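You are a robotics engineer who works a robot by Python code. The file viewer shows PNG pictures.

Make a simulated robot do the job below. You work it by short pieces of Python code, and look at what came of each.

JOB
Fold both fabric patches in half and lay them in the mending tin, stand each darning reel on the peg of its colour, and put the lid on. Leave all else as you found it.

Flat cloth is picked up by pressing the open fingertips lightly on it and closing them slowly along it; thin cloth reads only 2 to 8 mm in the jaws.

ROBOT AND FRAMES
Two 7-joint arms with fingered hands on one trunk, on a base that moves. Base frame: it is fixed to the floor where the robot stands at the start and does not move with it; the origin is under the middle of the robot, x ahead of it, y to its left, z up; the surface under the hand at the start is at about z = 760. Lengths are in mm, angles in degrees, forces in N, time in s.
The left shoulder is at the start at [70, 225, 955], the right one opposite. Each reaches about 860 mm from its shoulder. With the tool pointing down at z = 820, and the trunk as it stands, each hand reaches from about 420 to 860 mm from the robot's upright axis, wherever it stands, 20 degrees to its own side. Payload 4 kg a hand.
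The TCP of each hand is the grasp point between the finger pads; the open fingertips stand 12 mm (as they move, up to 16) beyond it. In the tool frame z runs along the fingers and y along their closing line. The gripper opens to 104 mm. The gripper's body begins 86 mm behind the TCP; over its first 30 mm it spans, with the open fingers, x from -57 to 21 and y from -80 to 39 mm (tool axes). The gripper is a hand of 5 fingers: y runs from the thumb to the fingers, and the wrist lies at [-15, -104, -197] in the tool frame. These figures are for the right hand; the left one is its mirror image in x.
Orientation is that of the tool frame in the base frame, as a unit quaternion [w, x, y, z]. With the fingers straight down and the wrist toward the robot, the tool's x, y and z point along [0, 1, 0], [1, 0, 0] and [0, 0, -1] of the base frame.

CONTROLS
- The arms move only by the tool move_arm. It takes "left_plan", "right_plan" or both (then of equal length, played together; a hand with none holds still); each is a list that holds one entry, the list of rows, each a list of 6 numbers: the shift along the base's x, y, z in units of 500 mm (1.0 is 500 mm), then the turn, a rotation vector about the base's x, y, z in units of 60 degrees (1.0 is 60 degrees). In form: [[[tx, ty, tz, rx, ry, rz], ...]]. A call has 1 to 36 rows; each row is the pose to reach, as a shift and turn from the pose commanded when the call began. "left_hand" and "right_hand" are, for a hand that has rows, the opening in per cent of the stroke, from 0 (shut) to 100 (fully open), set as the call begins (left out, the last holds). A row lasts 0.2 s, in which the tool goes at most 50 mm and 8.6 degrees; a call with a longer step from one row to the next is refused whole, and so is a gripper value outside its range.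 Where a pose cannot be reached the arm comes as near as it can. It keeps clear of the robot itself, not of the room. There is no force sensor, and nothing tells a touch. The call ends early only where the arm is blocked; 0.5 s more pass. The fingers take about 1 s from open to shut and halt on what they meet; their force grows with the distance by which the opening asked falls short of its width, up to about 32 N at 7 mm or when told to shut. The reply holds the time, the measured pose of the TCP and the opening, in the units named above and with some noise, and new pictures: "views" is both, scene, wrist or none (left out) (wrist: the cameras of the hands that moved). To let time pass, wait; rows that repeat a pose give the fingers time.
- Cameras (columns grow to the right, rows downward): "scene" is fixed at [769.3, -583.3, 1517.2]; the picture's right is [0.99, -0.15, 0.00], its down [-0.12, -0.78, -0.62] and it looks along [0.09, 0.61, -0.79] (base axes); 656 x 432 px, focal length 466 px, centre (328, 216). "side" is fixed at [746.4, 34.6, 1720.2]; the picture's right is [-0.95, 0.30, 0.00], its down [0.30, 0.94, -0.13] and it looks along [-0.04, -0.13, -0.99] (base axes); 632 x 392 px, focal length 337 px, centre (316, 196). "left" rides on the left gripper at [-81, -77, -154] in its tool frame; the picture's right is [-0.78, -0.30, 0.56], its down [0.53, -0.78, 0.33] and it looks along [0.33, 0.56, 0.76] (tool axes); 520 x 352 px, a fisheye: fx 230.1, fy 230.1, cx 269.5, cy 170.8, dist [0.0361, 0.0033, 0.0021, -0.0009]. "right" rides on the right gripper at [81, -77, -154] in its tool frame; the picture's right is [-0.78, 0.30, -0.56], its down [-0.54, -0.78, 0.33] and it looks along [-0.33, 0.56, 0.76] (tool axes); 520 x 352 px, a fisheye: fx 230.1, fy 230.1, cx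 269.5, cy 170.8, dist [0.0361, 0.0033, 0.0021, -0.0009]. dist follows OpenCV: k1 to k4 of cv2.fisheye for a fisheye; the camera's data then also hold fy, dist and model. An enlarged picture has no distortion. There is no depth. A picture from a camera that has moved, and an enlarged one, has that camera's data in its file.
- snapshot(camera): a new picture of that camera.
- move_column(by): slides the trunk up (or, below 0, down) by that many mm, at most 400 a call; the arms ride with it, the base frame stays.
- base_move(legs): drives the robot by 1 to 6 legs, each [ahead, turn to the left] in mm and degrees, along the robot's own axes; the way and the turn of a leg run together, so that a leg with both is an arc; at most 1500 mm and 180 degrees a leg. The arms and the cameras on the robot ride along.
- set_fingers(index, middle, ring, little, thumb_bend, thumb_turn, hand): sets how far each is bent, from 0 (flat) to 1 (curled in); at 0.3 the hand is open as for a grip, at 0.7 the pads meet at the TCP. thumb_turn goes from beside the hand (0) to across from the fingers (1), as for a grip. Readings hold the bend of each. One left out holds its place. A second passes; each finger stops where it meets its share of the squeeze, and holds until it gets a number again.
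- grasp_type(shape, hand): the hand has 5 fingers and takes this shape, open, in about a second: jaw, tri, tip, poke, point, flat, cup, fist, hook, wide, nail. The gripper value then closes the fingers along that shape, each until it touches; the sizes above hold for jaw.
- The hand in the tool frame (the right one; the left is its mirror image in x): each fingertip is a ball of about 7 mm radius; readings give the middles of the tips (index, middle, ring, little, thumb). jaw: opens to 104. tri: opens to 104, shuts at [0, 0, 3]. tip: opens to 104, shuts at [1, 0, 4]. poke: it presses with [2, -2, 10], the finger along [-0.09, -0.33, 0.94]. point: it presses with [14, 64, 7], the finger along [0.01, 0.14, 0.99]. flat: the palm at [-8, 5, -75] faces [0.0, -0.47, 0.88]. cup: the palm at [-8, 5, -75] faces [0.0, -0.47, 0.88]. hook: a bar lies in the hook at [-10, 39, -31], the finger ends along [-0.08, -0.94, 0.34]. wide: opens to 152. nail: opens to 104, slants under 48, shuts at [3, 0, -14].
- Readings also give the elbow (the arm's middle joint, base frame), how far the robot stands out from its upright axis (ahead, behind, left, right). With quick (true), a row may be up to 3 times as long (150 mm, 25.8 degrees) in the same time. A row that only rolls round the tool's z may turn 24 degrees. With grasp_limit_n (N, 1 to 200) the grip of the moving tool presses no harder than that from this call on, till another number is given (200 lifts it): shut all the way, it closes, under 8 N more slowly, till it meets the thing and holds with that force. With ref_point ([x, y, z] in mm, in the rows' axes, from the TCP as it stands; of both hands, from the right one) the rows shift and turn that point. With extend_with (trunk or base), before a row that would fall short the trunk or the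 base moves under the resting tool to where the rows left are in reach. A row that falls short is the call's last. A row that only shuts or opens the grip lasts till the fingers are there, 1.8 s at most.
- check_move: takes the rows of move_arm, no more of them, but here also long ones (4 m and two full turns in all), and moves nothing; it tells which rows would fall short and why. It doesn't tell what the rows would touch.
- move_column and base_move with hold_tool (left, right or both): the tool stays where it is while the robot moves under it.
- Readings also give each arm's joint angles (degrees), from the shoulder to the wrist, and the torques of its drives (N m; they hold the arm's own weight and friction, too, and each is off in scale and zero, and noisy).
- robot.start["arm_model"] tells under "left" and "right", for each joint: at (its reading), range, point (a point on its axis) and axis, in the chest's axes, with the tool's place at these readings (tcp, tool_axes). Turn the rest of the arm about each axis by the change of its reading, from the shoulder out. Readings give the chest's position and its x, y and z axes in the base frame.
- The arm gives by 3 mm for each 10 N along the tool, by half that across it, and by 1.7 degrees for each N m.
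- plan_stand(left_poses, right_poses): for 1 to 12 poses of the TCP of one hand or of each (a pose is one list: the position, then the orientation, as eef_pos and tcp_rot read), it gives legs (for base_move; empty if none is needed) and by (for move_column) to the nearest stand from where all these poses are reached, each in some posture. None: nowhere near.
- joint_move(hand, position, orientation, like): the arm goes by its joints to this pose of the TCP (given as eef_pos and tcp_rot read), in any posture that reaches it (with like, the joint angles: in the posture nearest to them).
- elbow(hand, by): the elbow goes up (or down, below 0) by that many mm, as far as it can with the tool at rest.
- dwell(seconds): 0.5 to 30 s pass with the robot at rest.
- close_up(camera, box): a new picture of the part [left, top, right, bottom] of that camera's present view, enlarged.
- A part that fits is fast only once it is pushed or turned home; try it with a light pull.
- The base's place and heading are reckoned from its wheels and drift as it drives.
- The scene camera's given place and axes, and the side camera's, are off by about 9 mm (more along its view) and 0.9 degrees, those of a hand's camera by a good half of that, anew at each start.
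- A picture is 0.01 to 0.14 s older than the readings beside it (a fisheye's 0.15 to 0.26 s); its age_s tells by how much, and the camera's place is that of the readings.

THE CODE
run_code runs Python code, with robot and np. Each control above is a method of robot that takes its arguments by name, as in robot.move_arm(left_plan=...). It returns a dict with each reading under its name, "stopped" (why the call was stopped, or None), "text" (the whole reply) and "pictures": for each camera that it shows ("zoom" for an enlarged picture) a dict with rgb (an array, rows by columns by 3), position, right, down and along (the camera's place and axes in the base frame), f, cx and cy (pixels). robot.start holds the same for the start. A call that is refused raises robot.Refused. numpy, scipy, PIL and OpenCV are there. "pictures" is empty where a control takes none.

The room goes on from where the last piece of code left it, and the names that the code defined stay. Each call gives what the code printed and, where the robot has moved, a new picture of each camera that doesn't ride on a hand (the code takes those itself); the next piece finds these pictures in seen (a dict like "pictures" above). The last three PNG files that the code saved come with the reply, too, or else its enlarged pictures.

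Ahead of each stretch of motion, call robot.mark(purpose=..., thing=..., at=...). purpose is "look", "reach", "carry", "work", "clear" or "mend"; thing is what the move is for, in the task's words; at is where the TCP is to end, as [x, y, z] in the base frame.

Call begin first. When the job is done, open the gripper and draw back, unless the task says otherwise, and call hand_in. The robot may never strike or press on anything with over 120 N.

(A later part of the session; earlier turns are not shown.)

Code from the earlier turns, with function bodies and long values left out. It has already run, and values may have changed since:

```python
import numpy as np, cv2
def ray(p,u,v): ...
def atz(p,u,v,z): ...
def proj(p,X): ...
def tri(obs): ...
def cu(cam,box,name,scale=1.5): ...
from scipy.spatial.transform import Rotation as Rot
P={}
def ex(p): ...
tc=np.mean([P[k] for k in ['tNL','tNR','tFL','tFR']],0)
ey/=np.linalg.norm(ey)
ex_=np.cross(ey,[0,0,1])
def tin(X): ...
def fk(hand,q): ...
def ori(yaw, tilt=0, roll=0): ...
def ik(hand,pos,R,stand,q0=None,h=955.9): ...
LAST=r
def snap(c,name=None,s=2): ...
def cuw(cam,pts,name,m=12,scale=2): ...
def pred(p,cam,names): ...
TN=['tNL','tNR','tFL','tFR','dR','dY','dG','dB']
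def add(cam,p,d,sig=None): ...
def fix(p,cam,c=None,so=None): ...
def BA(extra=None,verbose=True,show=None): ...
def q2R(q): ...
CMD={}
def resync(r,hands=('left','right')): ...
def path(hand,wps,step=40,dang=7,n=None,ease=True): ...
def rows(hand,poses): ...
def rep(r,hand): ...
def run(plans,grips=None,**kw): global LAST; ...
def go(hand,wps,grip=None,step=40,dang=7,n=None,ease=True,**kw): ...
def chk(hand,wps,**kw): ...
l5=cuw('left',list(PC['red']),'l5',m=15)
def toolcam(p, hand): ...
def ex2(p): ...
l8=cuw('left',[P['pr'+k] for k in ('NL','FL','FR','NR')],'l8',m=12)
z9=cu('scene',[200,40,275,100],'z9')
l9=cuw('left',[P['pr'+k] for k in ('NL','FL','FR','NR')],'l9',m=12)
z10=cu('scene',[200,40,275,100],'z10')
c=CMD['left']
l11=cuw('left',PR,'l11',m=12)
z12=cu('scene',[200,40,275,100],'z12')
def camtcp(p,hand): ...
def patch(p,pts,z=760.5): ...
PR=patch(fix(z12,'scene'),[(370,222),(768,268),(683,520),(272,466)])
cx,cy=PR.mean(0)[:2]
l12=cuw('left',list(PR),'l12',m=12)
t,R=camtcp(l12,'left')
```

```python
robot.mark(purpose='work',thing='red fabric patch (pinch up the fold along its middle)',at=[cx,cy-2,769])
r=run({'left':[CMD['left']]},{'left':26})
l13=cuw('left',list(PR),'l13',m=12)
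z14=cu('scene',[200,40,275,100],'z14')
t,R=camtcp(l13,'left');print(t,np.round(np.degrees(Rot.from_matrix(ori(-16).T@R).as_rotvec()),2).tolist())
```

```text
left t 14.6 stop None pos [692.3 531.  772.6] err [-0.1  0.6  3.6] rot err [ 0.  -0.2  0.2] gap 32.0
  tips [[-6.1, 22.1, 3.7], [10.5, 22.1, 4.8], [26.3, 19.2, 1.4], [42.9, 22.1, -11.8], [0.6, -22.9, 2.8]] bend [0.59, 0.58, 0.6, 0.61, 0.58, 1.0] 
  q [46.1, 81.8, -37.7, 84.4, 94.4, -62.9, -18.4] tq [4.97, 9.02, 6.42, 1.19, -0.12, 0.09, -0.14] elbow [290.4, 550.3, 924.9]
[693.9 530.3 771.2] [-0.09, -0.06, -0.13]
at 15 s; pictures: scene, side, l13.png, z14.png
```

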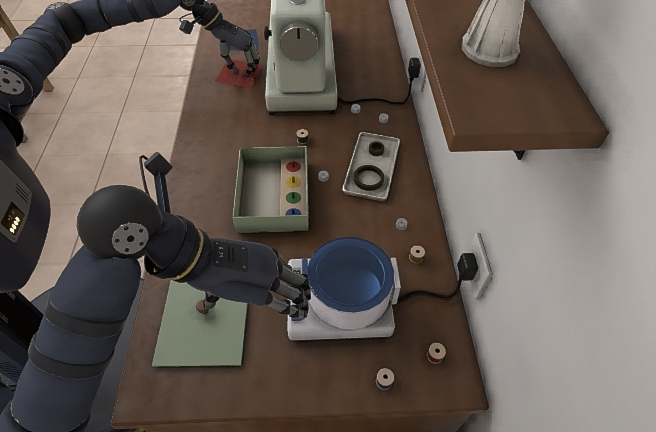

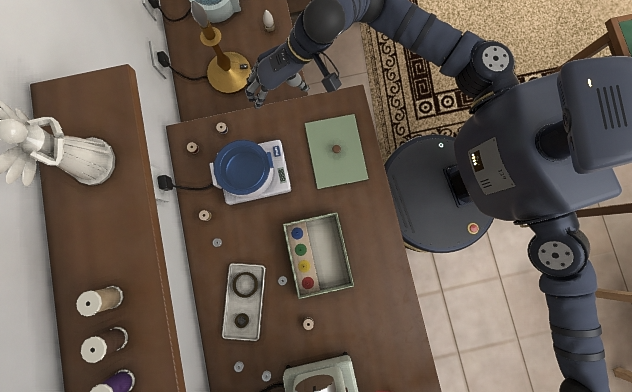

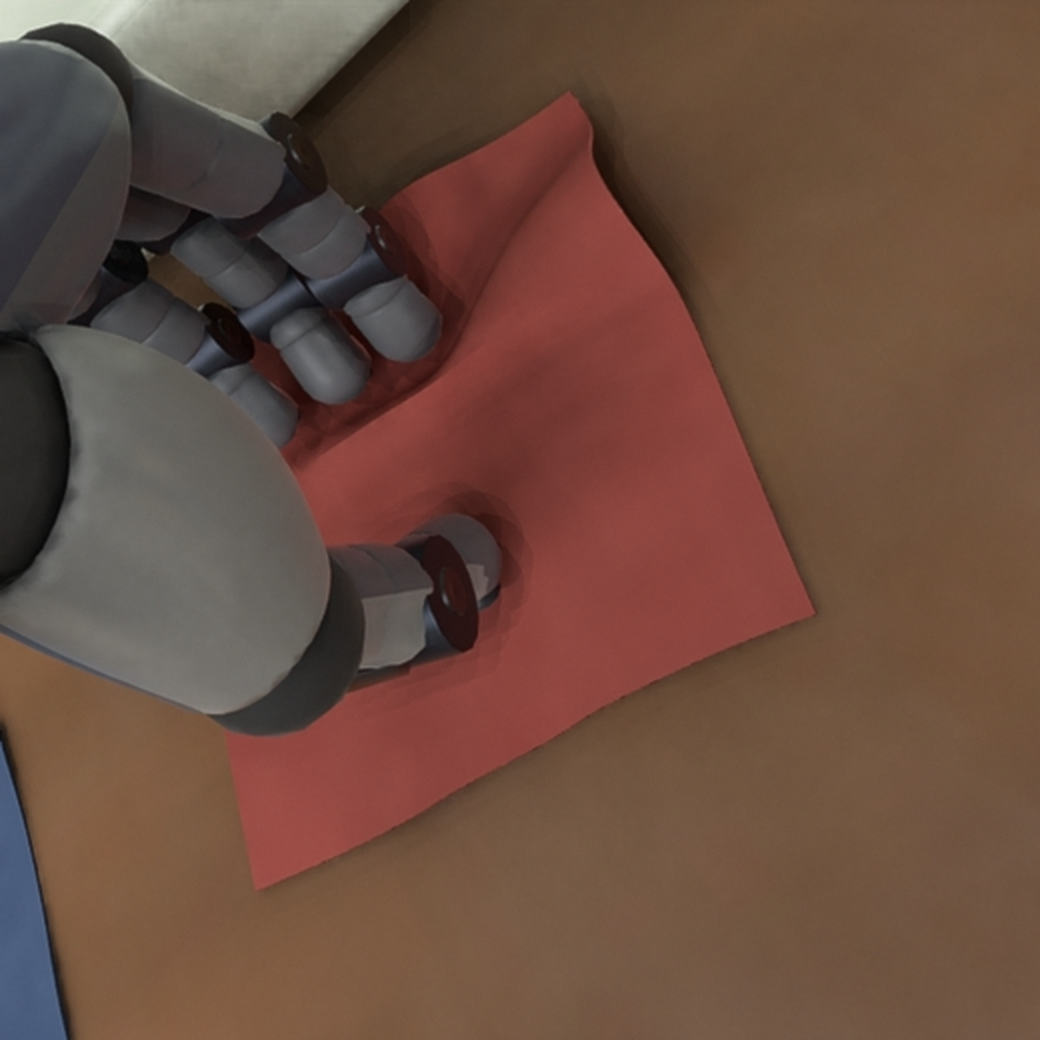

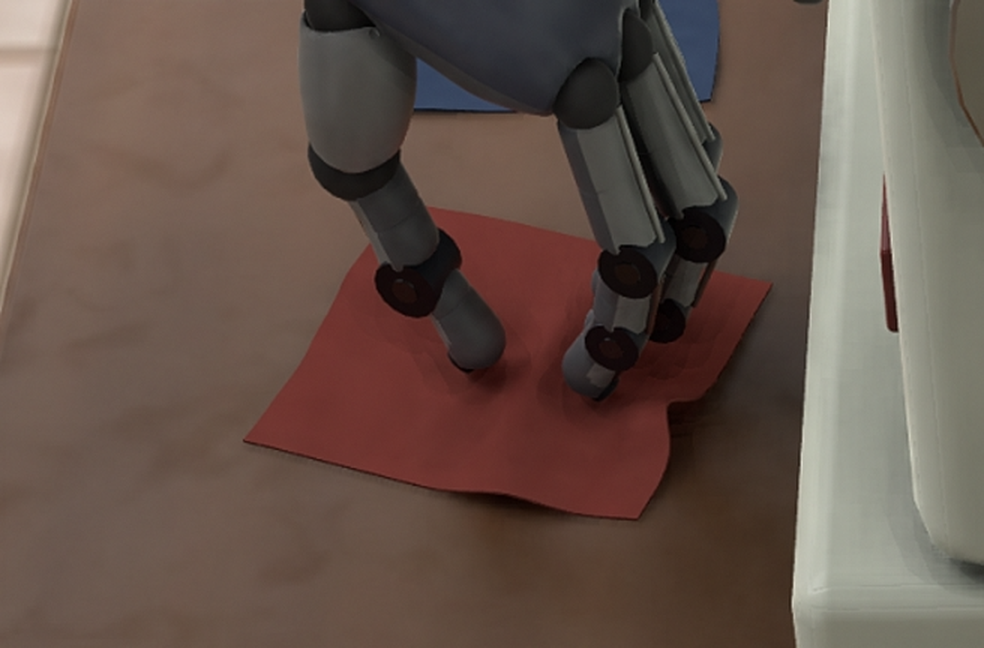

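```python
l13=cuw('left',list(PR),'l13',m=14)
z14=cu('scene',[200,40,275,100],'z14')
print(l13['age_s'])
```

```text
0.199
at 15 s; pictures: l13.png, z14.png
```

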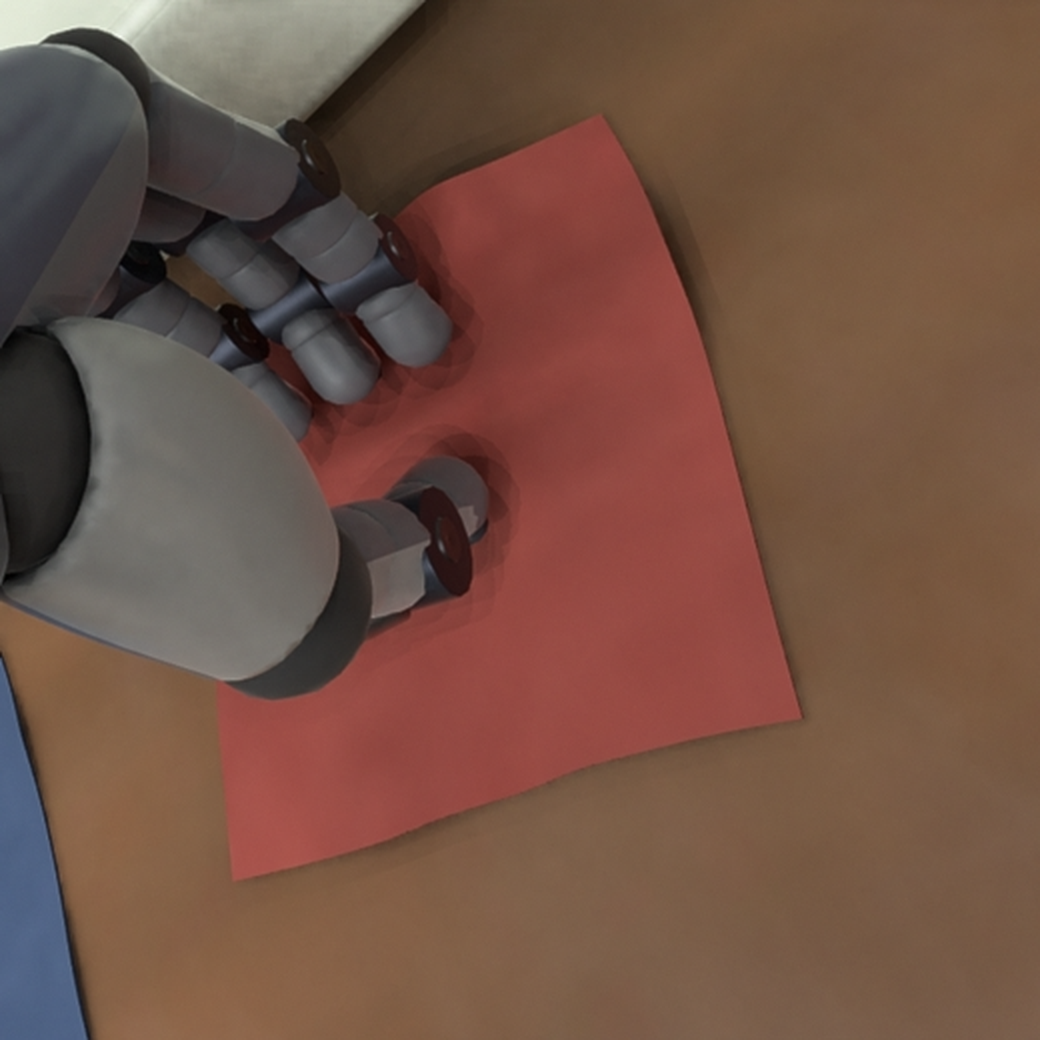

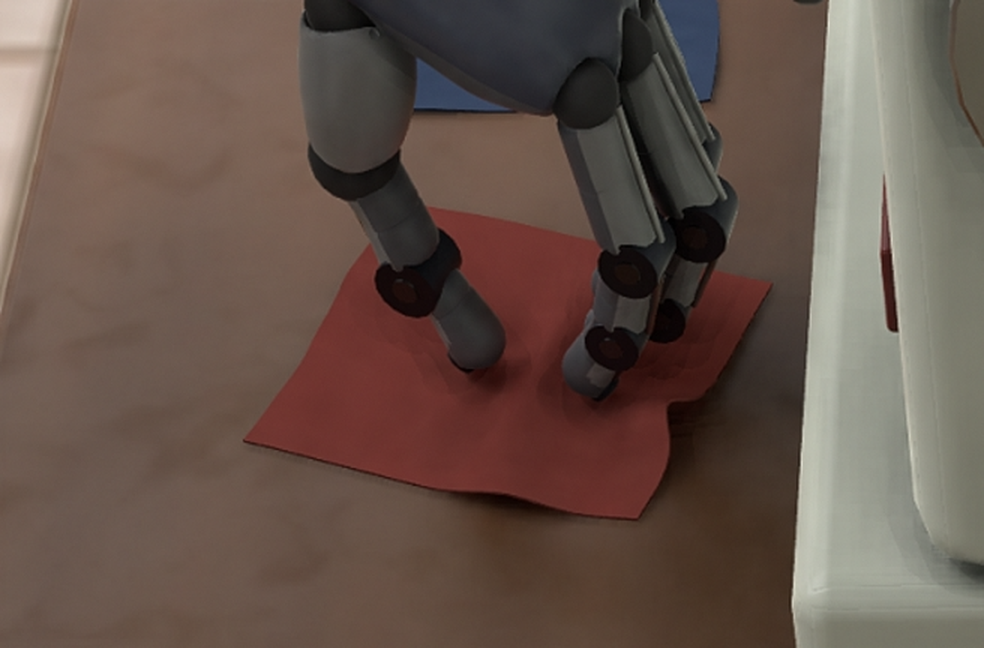

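```python
robot.mark(purpose='mend',thing='red fabric patch (lift to pinch again more lightly)',at=[690,530,786])
print(robot.check_move(left_plan=[[[0,0,0,0,0,0]]])['text'])
r=go('left',[([690,530,786],ori(-19))],step=14)
def look(pts,box=[200,40,275,100],m=14):
    snap('left');snap('scene')
    a=cuw('left',list(pts),'la',m=m);b=cu('scene',box,'lb')
    t,R=camtcp(a,'left');print('cam tcp',t,np.round(np.degrees(Rot.from_matrix(CMD['left'][1].T@R).as_rotvec()),2).tolist())
    return a,b
import time
time.sleep(0.5)
la,lb=look(PR)
```

```text
every row is in reach
left fingertips at the last pose, as now bent (base frame): [[708.0, 520.0, 766.0], [714.0, 536.0, 766.0], [718.0, 552.0, 768.0], [723.0, 567.0, 781.0], [679.0, 534.0, 768.0]]
left t 16.0 stop None pos [691.2 532.4 785.1] err [ 1.2  2.4 -0.9] rot err [-0.1  0.1  0. ] gap 26.3
  tips [[-5.9, 20.5, 3.6], [11.2, 19.7, 3.8], [27.6, 21.0, 1.1], [43.8, 22.8, -12.0], [-0.1, -22.3, 3.2]] bend [0.59, 0.6, 0.6, 0.6, 0.59, 1.0] 
  q [47.6, 81.4, -36.4, 83.1, 96.3, -66.0, -22.5] tq [8.08, 10.43, 8.75, 1.99, 0.3, 0.67, 0.02] elbow [291.7, 549.6, 929.7]
cam tcp [691.2 532.2 786.4] [-0.08, -0.08, -0.04]
at 16 s; pictures: scene, side, la.png, lb.png
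```

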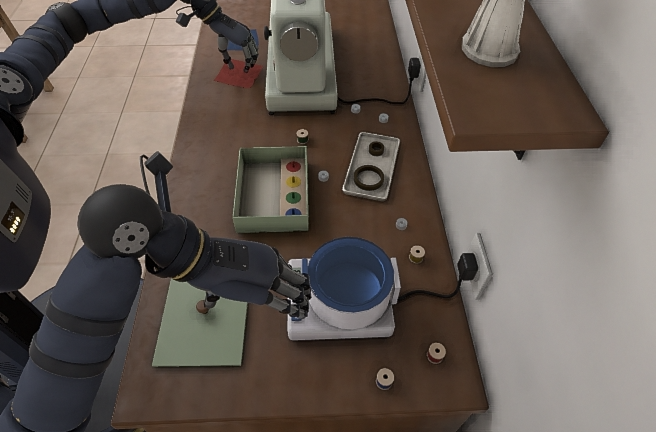

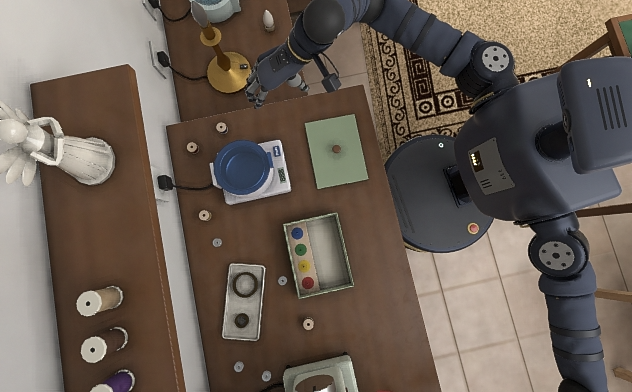

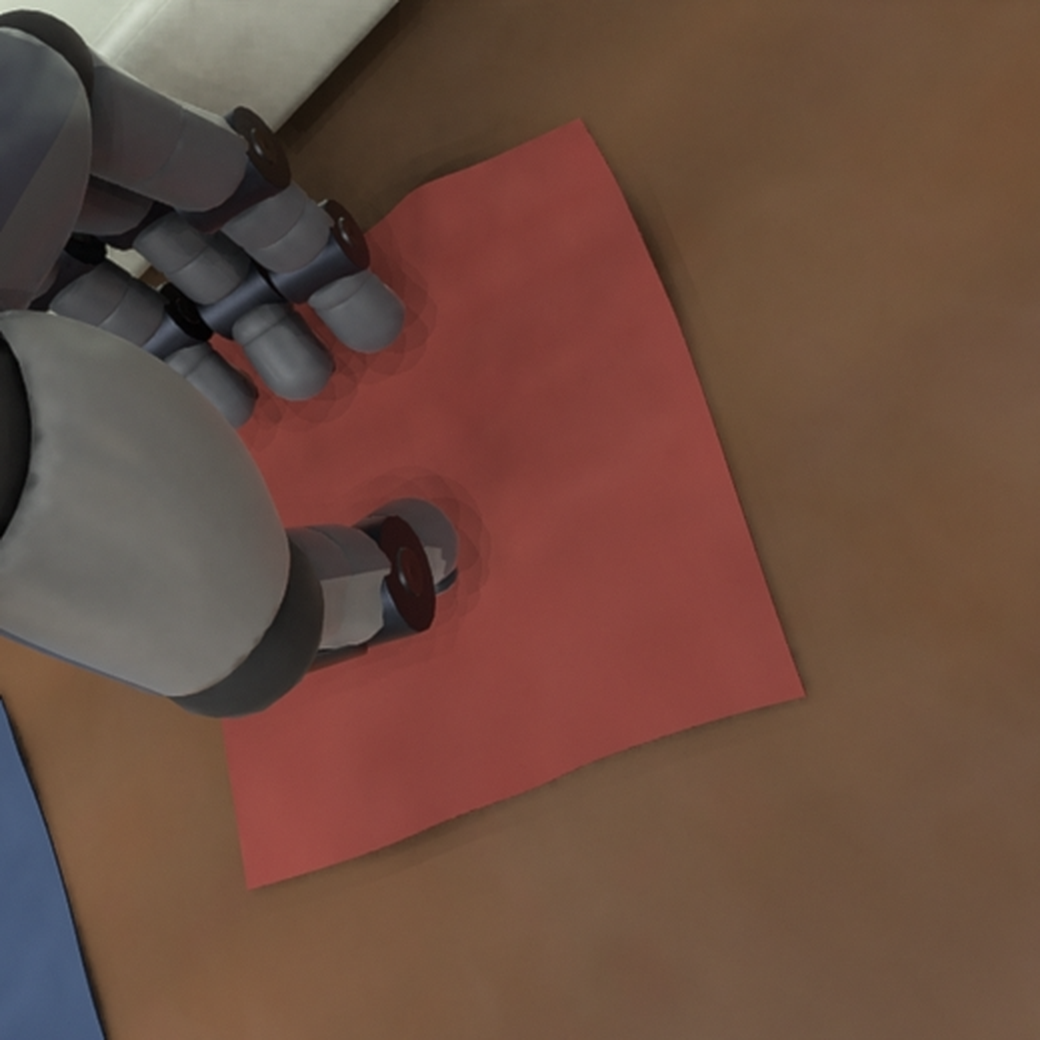

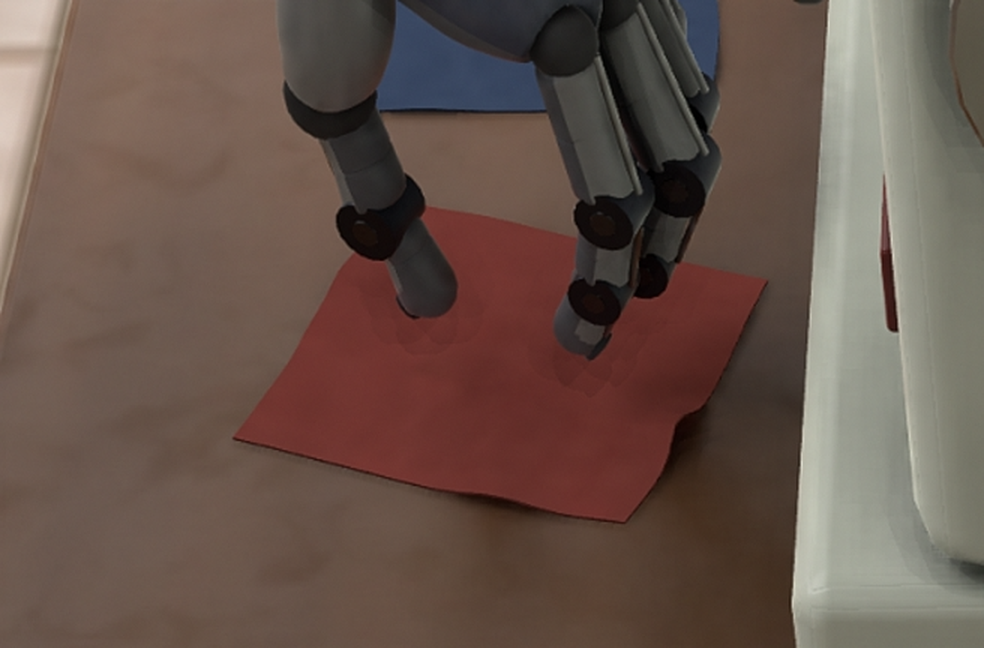

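```python
laf,lbf=fix(la,'left'),fix(lb,'scene')
print(atz(laf,805,696,760.5),atz(lbf,233,438,760.5),atz(laf,582,119,760.5),atz(lbf,626,522,760.5))
PR=np.array([atz(laf,249,888,760.5),atz(lbf,768,279,760.5),atz(lbf,626,522,760.5),atz(lbf,233,438,760.5)])
def pinfo(c):
    d=c[1]+c[2]-c[0]-c[3];e=c[0]+c[1]-c[2]-c[3]
    a=np.degrees(np.arctan2(d[1],d[0]));b=np.degrees(np.arctan2(e[1],e[0]))-90
    print(c,'\ncentre',c.mean(0),a,b,np.linalg.norm(d)/2,np.linalg.norm(e)/2);return c.mean(0),(a+b)/2
c0,yaw=pinfo(PR)
tgt=c0+ori(yaw)@[-2,0,0]-[0.5,1,0];tgt[2]=770.5
robot.mark(purpose='mend',thing='red fabric patch (pinch again more lightly)',at=list(map(float,tgt)))
r=go('left',[(tgt+[0,0,10],ori(yaw)),(tgt,ori(yaw,0))],grip=45,step=6,dang=4)
time.sleep(0.4)
la,lb=look(PR)
```

```text
[619.6 511.8 760.5] [618.6 510.2 760.5] [717.4 464.7 760.5] [716.2 463.7 760.5]
[[660.6 611.5 760.5]
 [757.1 563.2 760.5]
 [716.2 463.7 760.5]
 [618.6 510.2 760.5]] 
centre [688.1 537.2 760.5] -26.0407384494236 -22.425482949334125 108.0117217978644 108.63956477515158
left t 17.0 stop None pos [688.1 533.6 771.9] err [ 1.3 -0.7  1.4] rot err [-0.1 -0.1  0.2] gap 46.1
  tips [[-6.1, 31.7, 4.5], [10.7, 30.0, 4.2], [27.1, 30.8, 1.9], [43.0, 32.8, -11.6], [-0.1, -32.1, 2.5]] bend [0.52, 0.52, 0.52, 0.52, 0.53, 1.0] 
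  q [45.9, 81.0, -36.3, 80.7, 100.2, -66.0, -30.5] tq [7.33, 10.67, 8.12, 1.79, 0.32, 0.49, -0.06] elbow [293.5, 546.7, 925.1]
cam tcp [688.1 534.8 772. ] [-0.12, 0.03, -0.31]
at 17 s; pictures: scene, side, la.png, lb.png
```

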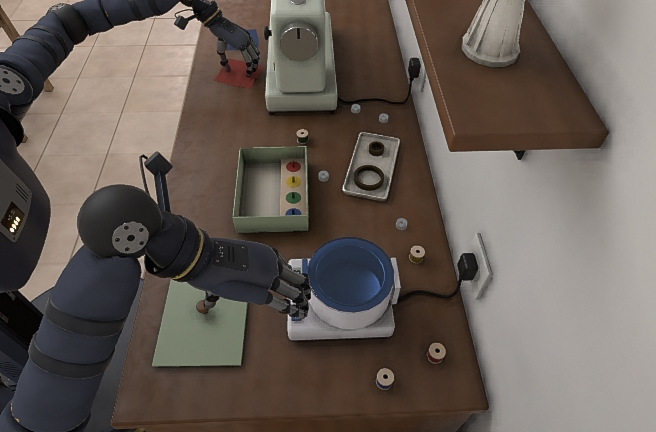

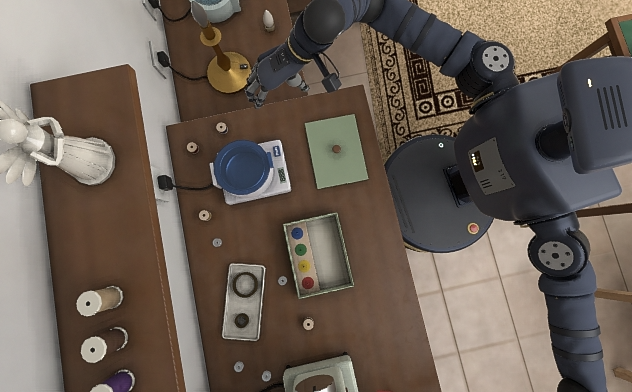

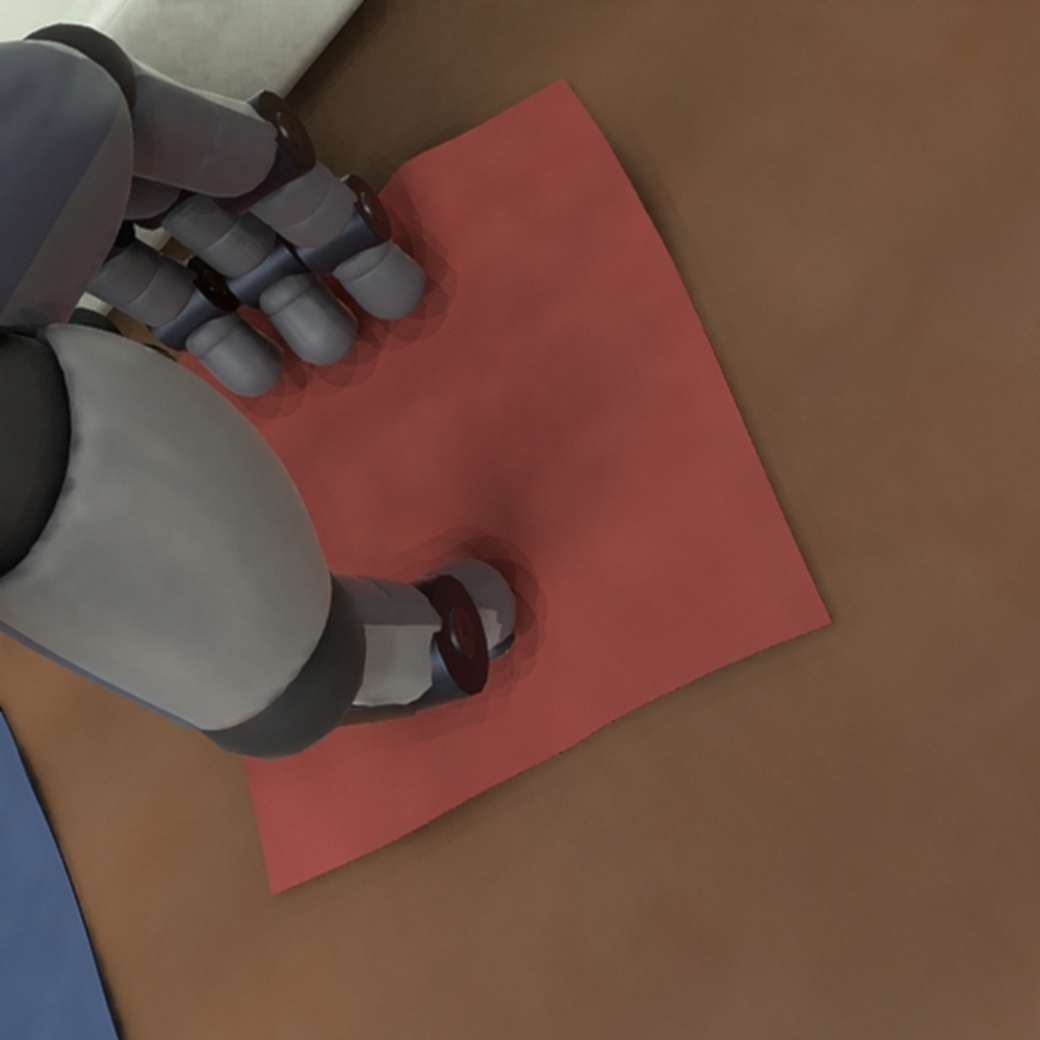

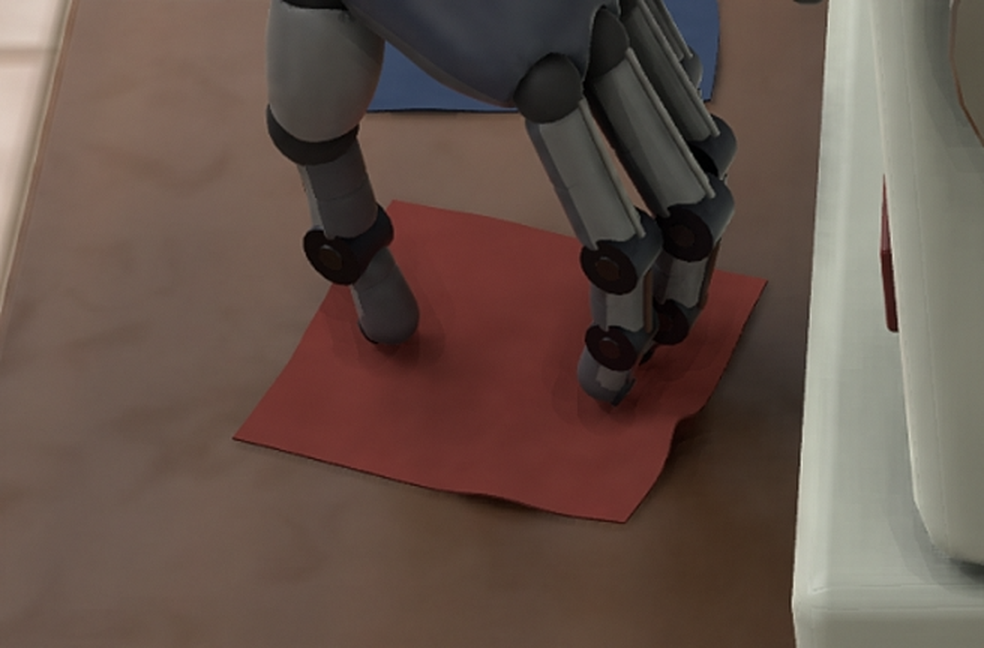

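```python
robot.mark(purpose='work',thing='red fabric patch (pinch up the fold along its middle)',at=list(map(float,tgt)))
c=(tgt-[0,0,1.2],ori(yaw,0))
r=run({'left':[c]*8},{'left':0},grasp_limit_n=7.5)
time.sleep(0.4)
la,lb=look(PR)
```

```text
left t 19.1 stop None pos [687.7 535.2 773.4] err [0.9 0.9 4.1] rot err [ 0.  -0.3  0.3] gap 0.0
  tips [[-7.2, 1.8, 4.4], [10.7, 2.8, 5.2], [26.8, 0.0, -0.2], [43.3, 3.0, -11.3], [-0.2, -9.7, 5.2]] bend [0.69, 0.71, 0.72, 0.71, 0.7, 1.0] 
  q [45.8, 81.2, -36.2, 80.8, 100.2, -65.9, -30.4] tq [5.7, 9.2, 6.28, 1.39, -0.29, -0.21, -0.03] elbow [292.7, 550.4, 924.6]
cam tcp [687.7 534.  772.7] [-0.28, 0.08, -0.36]
at 20 s; pictures: scene, side, la.png, lb.png
```

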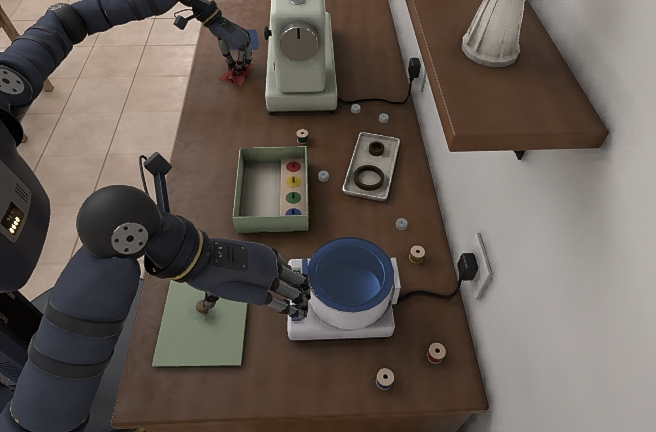

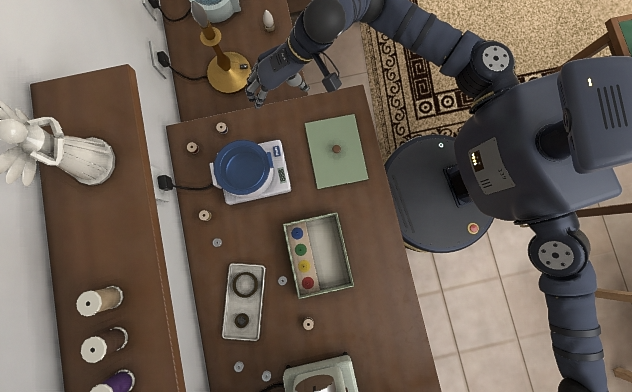

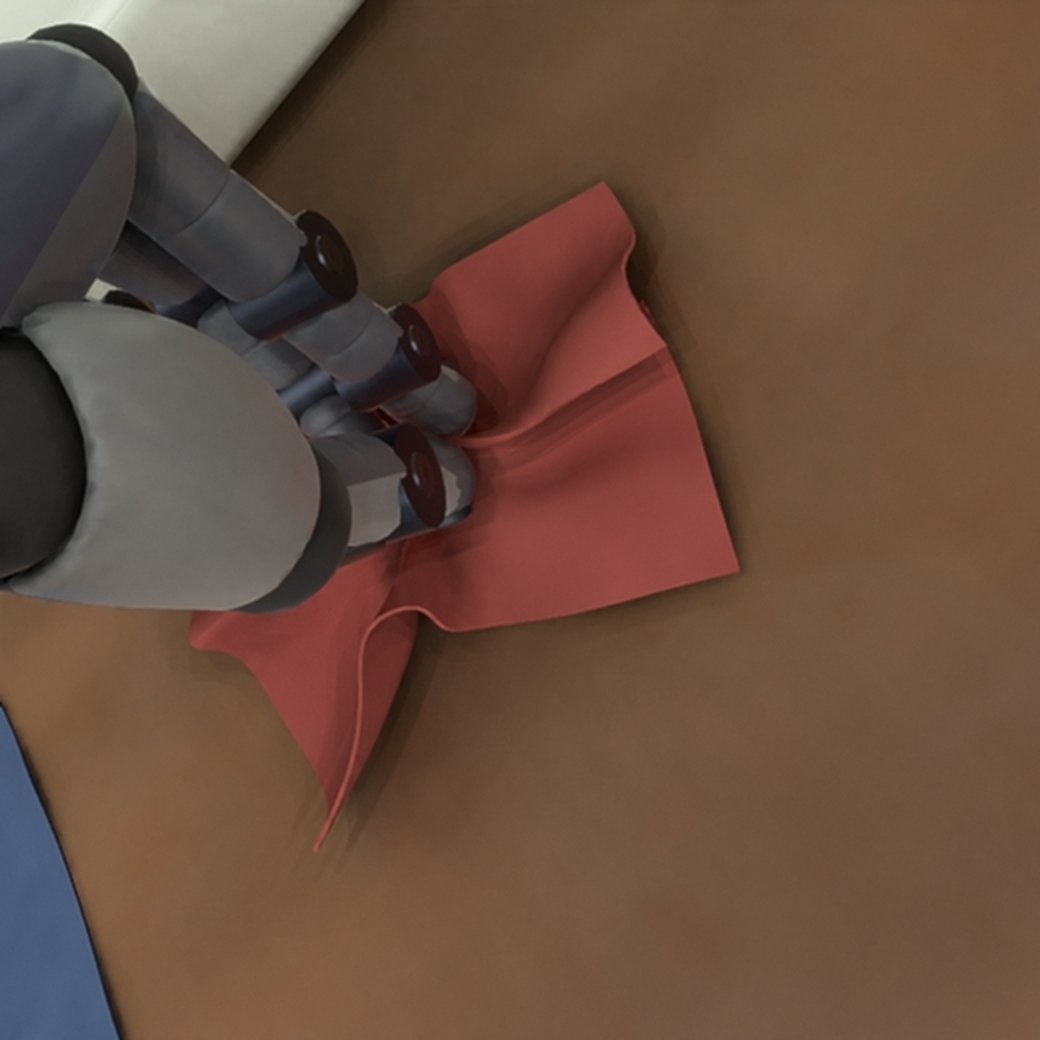

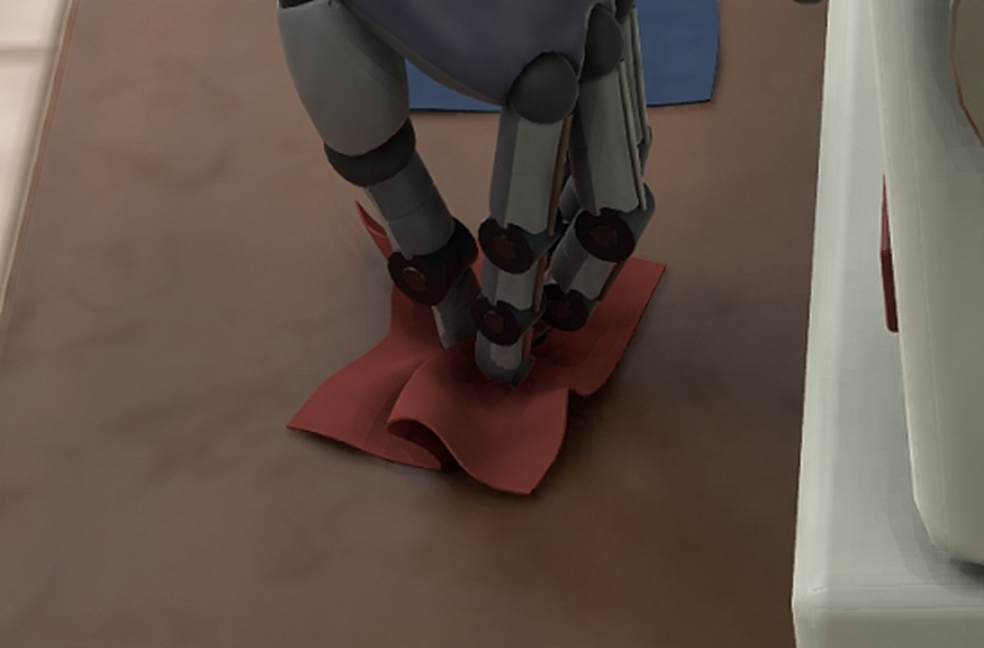

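```python
robot.mark(purpose='work',thing='red fabric patch (lift by the fold)',at=[680,525,850])
r=go('left',[(tgt+[0,0,30],ori(yaw)),([680,525,850],ori(-12))],step=18)
time.sleep(0.6)
def around(p,s=60,dz=-30): 
    p=np.array(p,float);return [p+[a*s,b*s,dz] for a in(-1,1) for b in(-1,1)]
la,lb=look(around(CMD['left'][0]),box=[190,10,280,100])
```

```text
left t 21.5 stop None pos [680.1 525.2 849. ] err [ 0.1  0.2 -1. ] rot err [0.  0.  0.1] gap 0.0
  tips [[-5.6, 4.1, 5.0], [10.8, 2.0, 4.0], [26.8, 0.0, -0.2], [43.6, 2.5, -12.4], [0.9, -8.5, 4.3]] bend [0.69, 0.71, 0.72, 0.72, 0.7, 1.0] 
  q [53.9, 82.5, -33.1, 87.7, 90.5, -74.3, -9.7] tq [8.6, 8.1, 8.71, 1.1, -0.03, 0.52, -0.06] elbow [289.5, 551.5, 939.3]
cam tcp [681.3 525.8 849.6] [-0.02, -0.01, -0.16]
at 22 s; pictures: scene, side, la.png, lb.png
```

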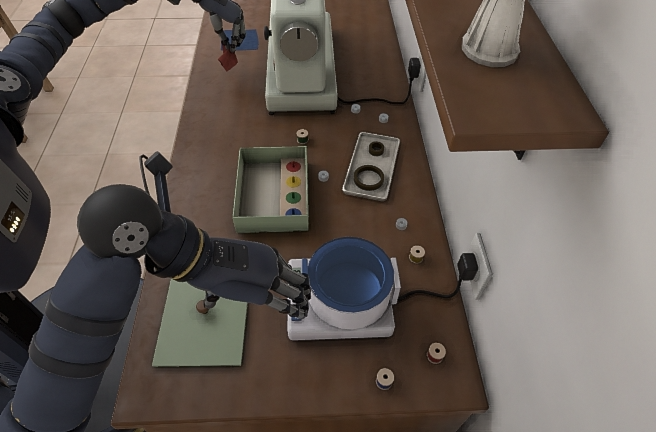

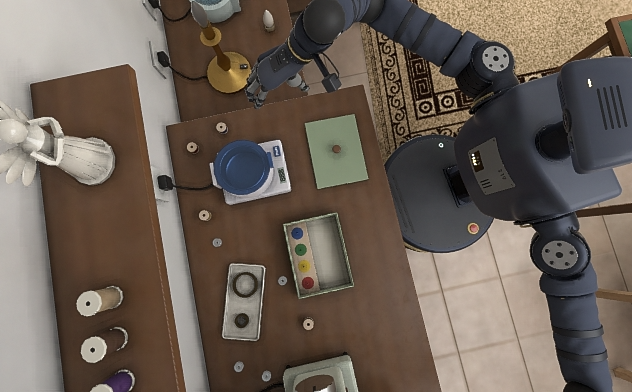

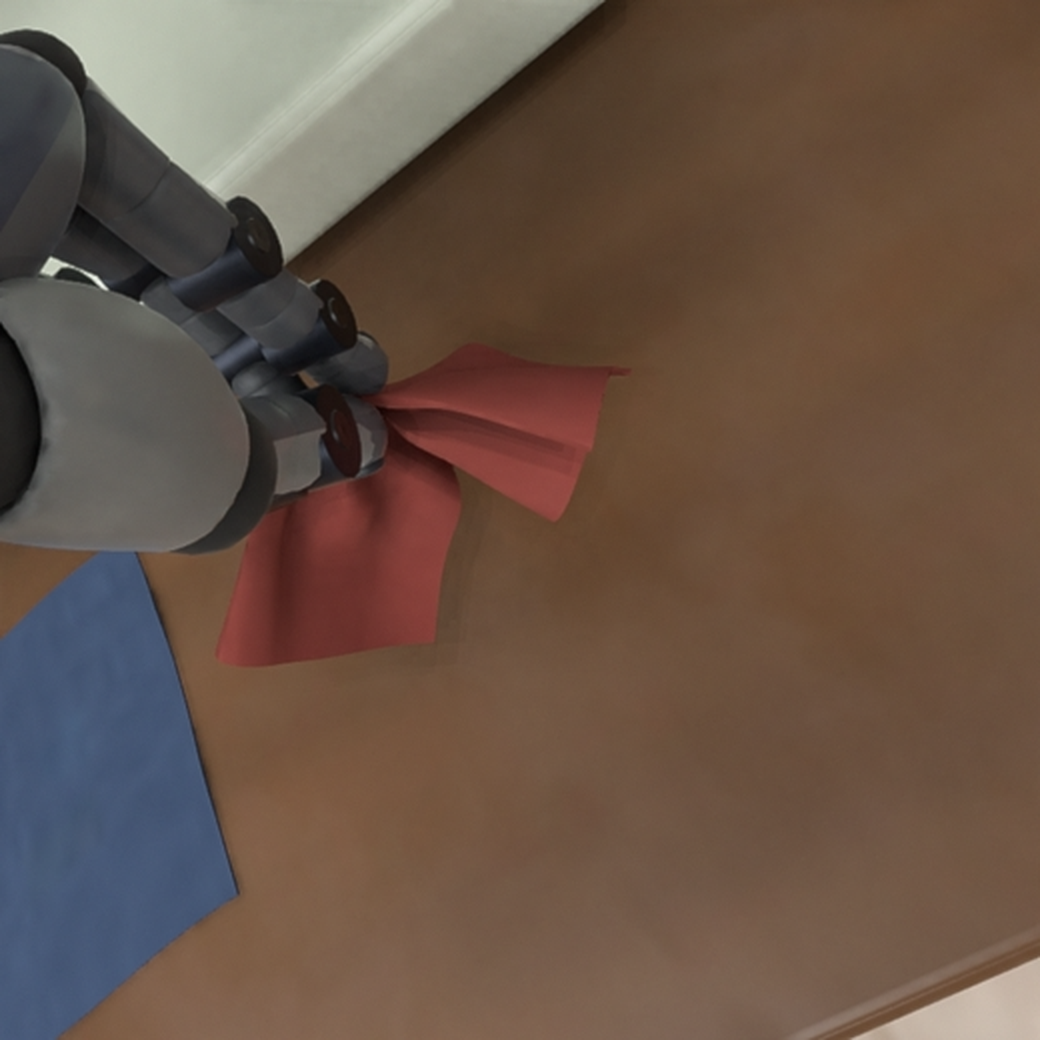

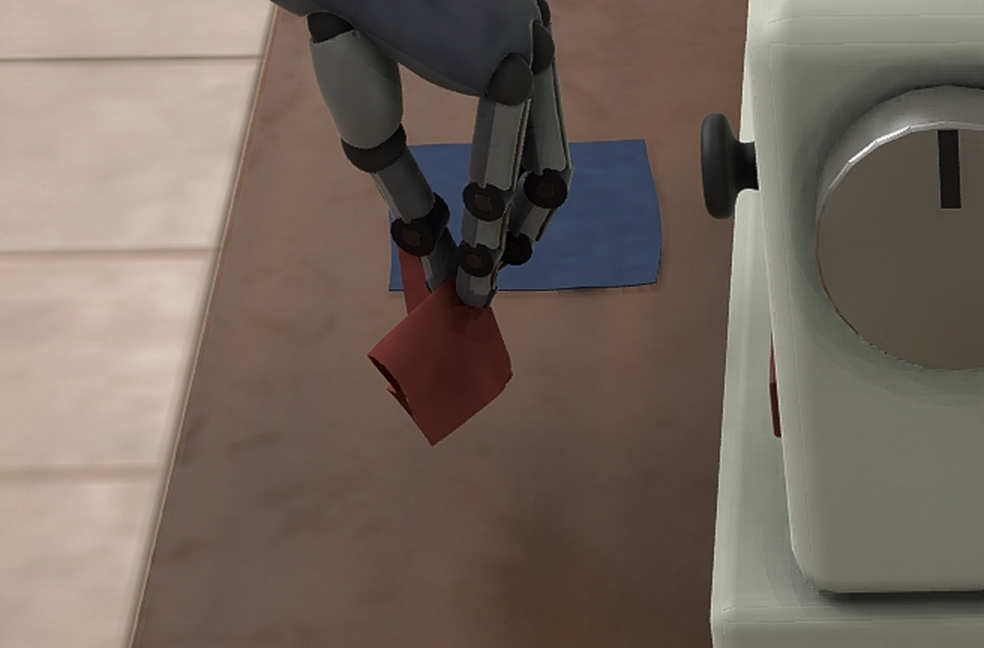

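```python
laf,lbf=fix(la,'left'),fix(lb,'scene')
t,R=camtcp(la,'left')
for a,b in [((557,521),(368,355)),((630,372),(433,445)),((470,345),(512,372)),((591,450),(388,392))]:
    X,e=tri([(laf,*a),(lbf,*b)]);print(R.T@(X-t),e)
lc=cu('scene',[210,28,255,78],'lc')
ld=cuw('left',around(CMD['left'][0],35),'ld',m=5)
```

```text
[-27.  -35.   22.2] [0.1, 0.1]
[-48.5  -9.7  43.8] [0.5, 0.5]
[-19.6  12.7  33.9] [3.2, 3.2]
[-37.8 -25.4  29.1] [1.4, 1.4]
at 22 s; pictures: lc.png, ld.png
```

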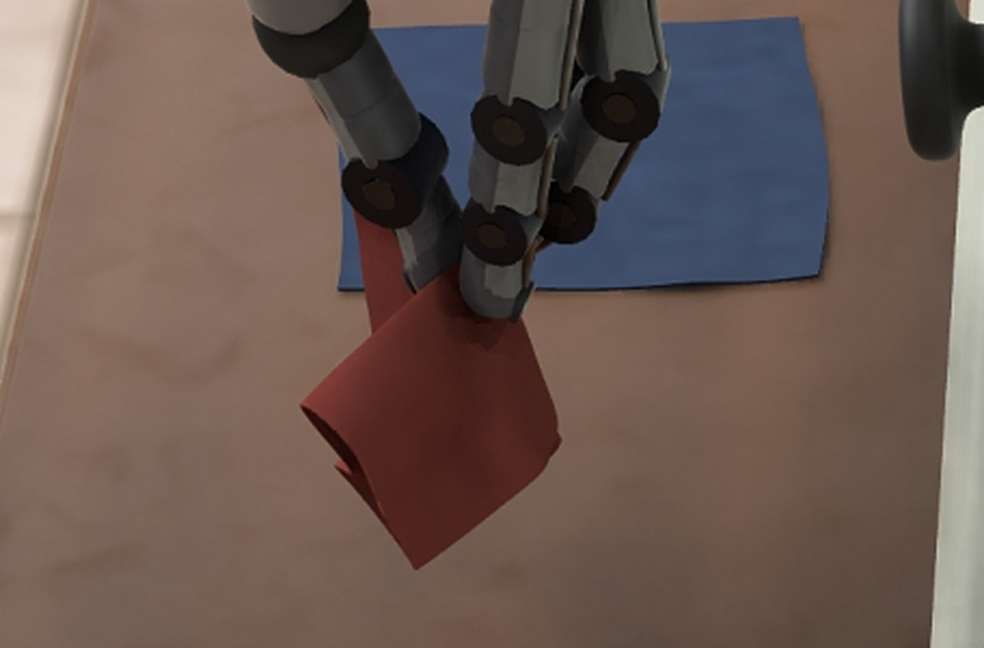

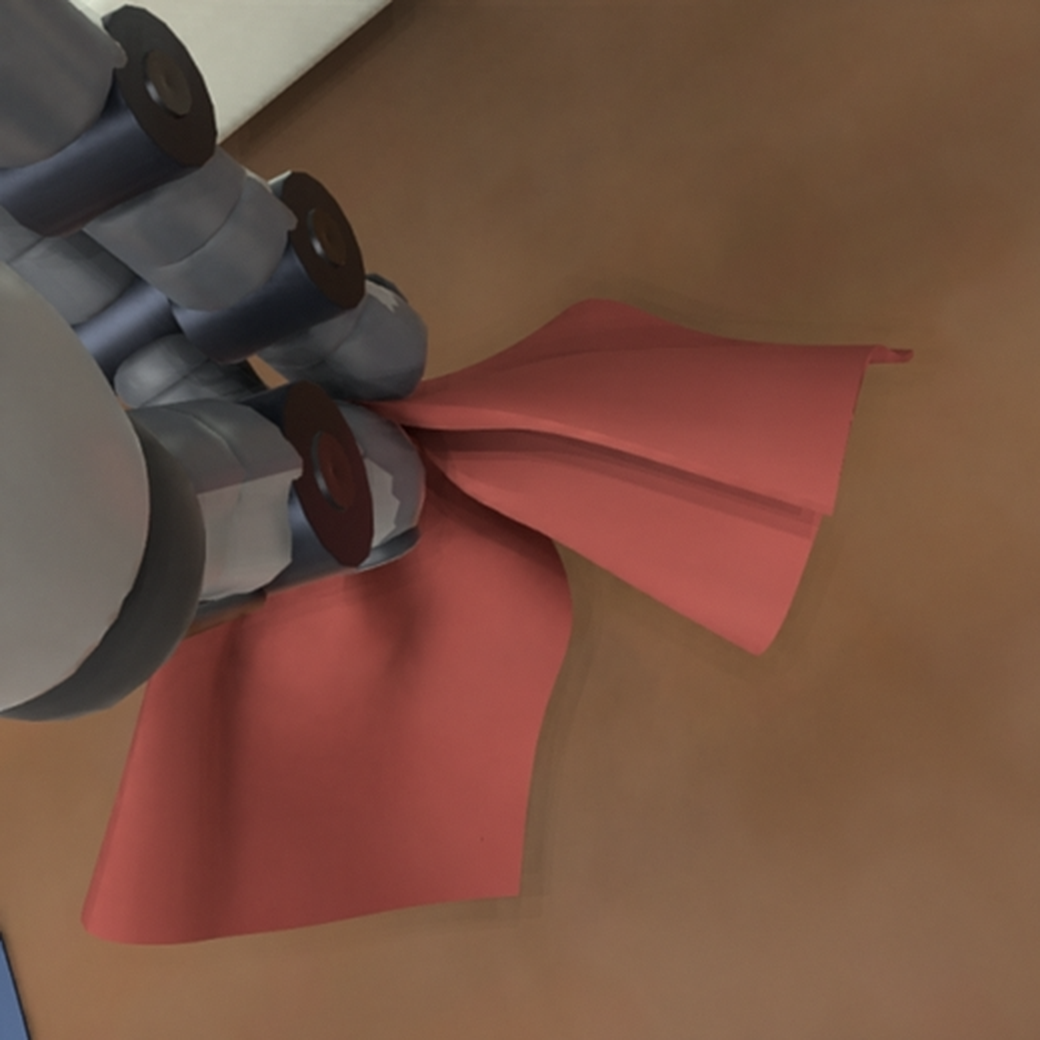

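```python
def tinframe():
    global tc,ey,ex_,TY
    tc=np.mean([P[k] for k in ['tNL','tNR','tFL','tFR']],0)
    ey=(P['tNL']+P['tFL']-P['tNR']-P['tFR']);ey[2]=0;ey/=np.linalg.norm(ey);ex_=np.cross(ey,[0,0,1]);TY=np.degrees(np.arctan2(ex_[1],ex_[0]))
tinframe()
def tw(x,y,z): 
    p=tc+x*ex_+y*ey;p[2]=z;return p
print(tc,TY)
W=[([685,400,880],ori(-9)),([715,230,890],ori(TY)),(tw(28,-25,880),ori(TY)),(tw(34,-36,845),ori(TY))]
W2=[(tw(22,-36,818),None),(tw(-5,-36,797),None),(tw(-29,-36,784),None)]
chk('left',W+W2)
robot.mark(purpose='carry',thing='red fabric patch',at=list(map(float,W2[-1][0])))
r=go('left',W,step=42)
time.sleep(0.4)
la,lb=look([P[k] for k in TN],box=[215,120,335,245],m=5)
```

```text
[754.3  73.5 812.3] -5.365123704464569
every row is in reach
left fingertips at the last pose, as now bent (base frame): [[726.0, 35.0, 779.0], [725.0, 52.0, 780.0], [725.0, 68.0, 784.0], [728.0, 84.0, 796.0], [714.0, 42.0, 780.0]]
left t 25.2 stop None pos [784.2  34.9 845.6] err [-0.5  0.5  0.6] rot err [0.  0.  0.1] gap 0.0
  tips [[-5.6, 4.1, 5.0], [10.8, 2.0, 4.0], [26.8, 0.0, -0.2], [43.6, 2.5, -12.4], [0.9, -8.5, 4.3]] bend [0.69, 0.71, 0.72, 0.72, 0.7, 1.0] 
  q [80.6, 17.9, -60.7, 89.5, 47.7, -95.3, 52.6] tq [17.58, 0.21, 8.06, 2.58, -0.68, 0.41, 0.01] elbow [555.1, 308.0, 911.2]
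cam tcp [785.   36.1 845.7] [-0.02, 0.02, 0.02]
at 25 s; pictures: scene, side, la.png, lb.png
```

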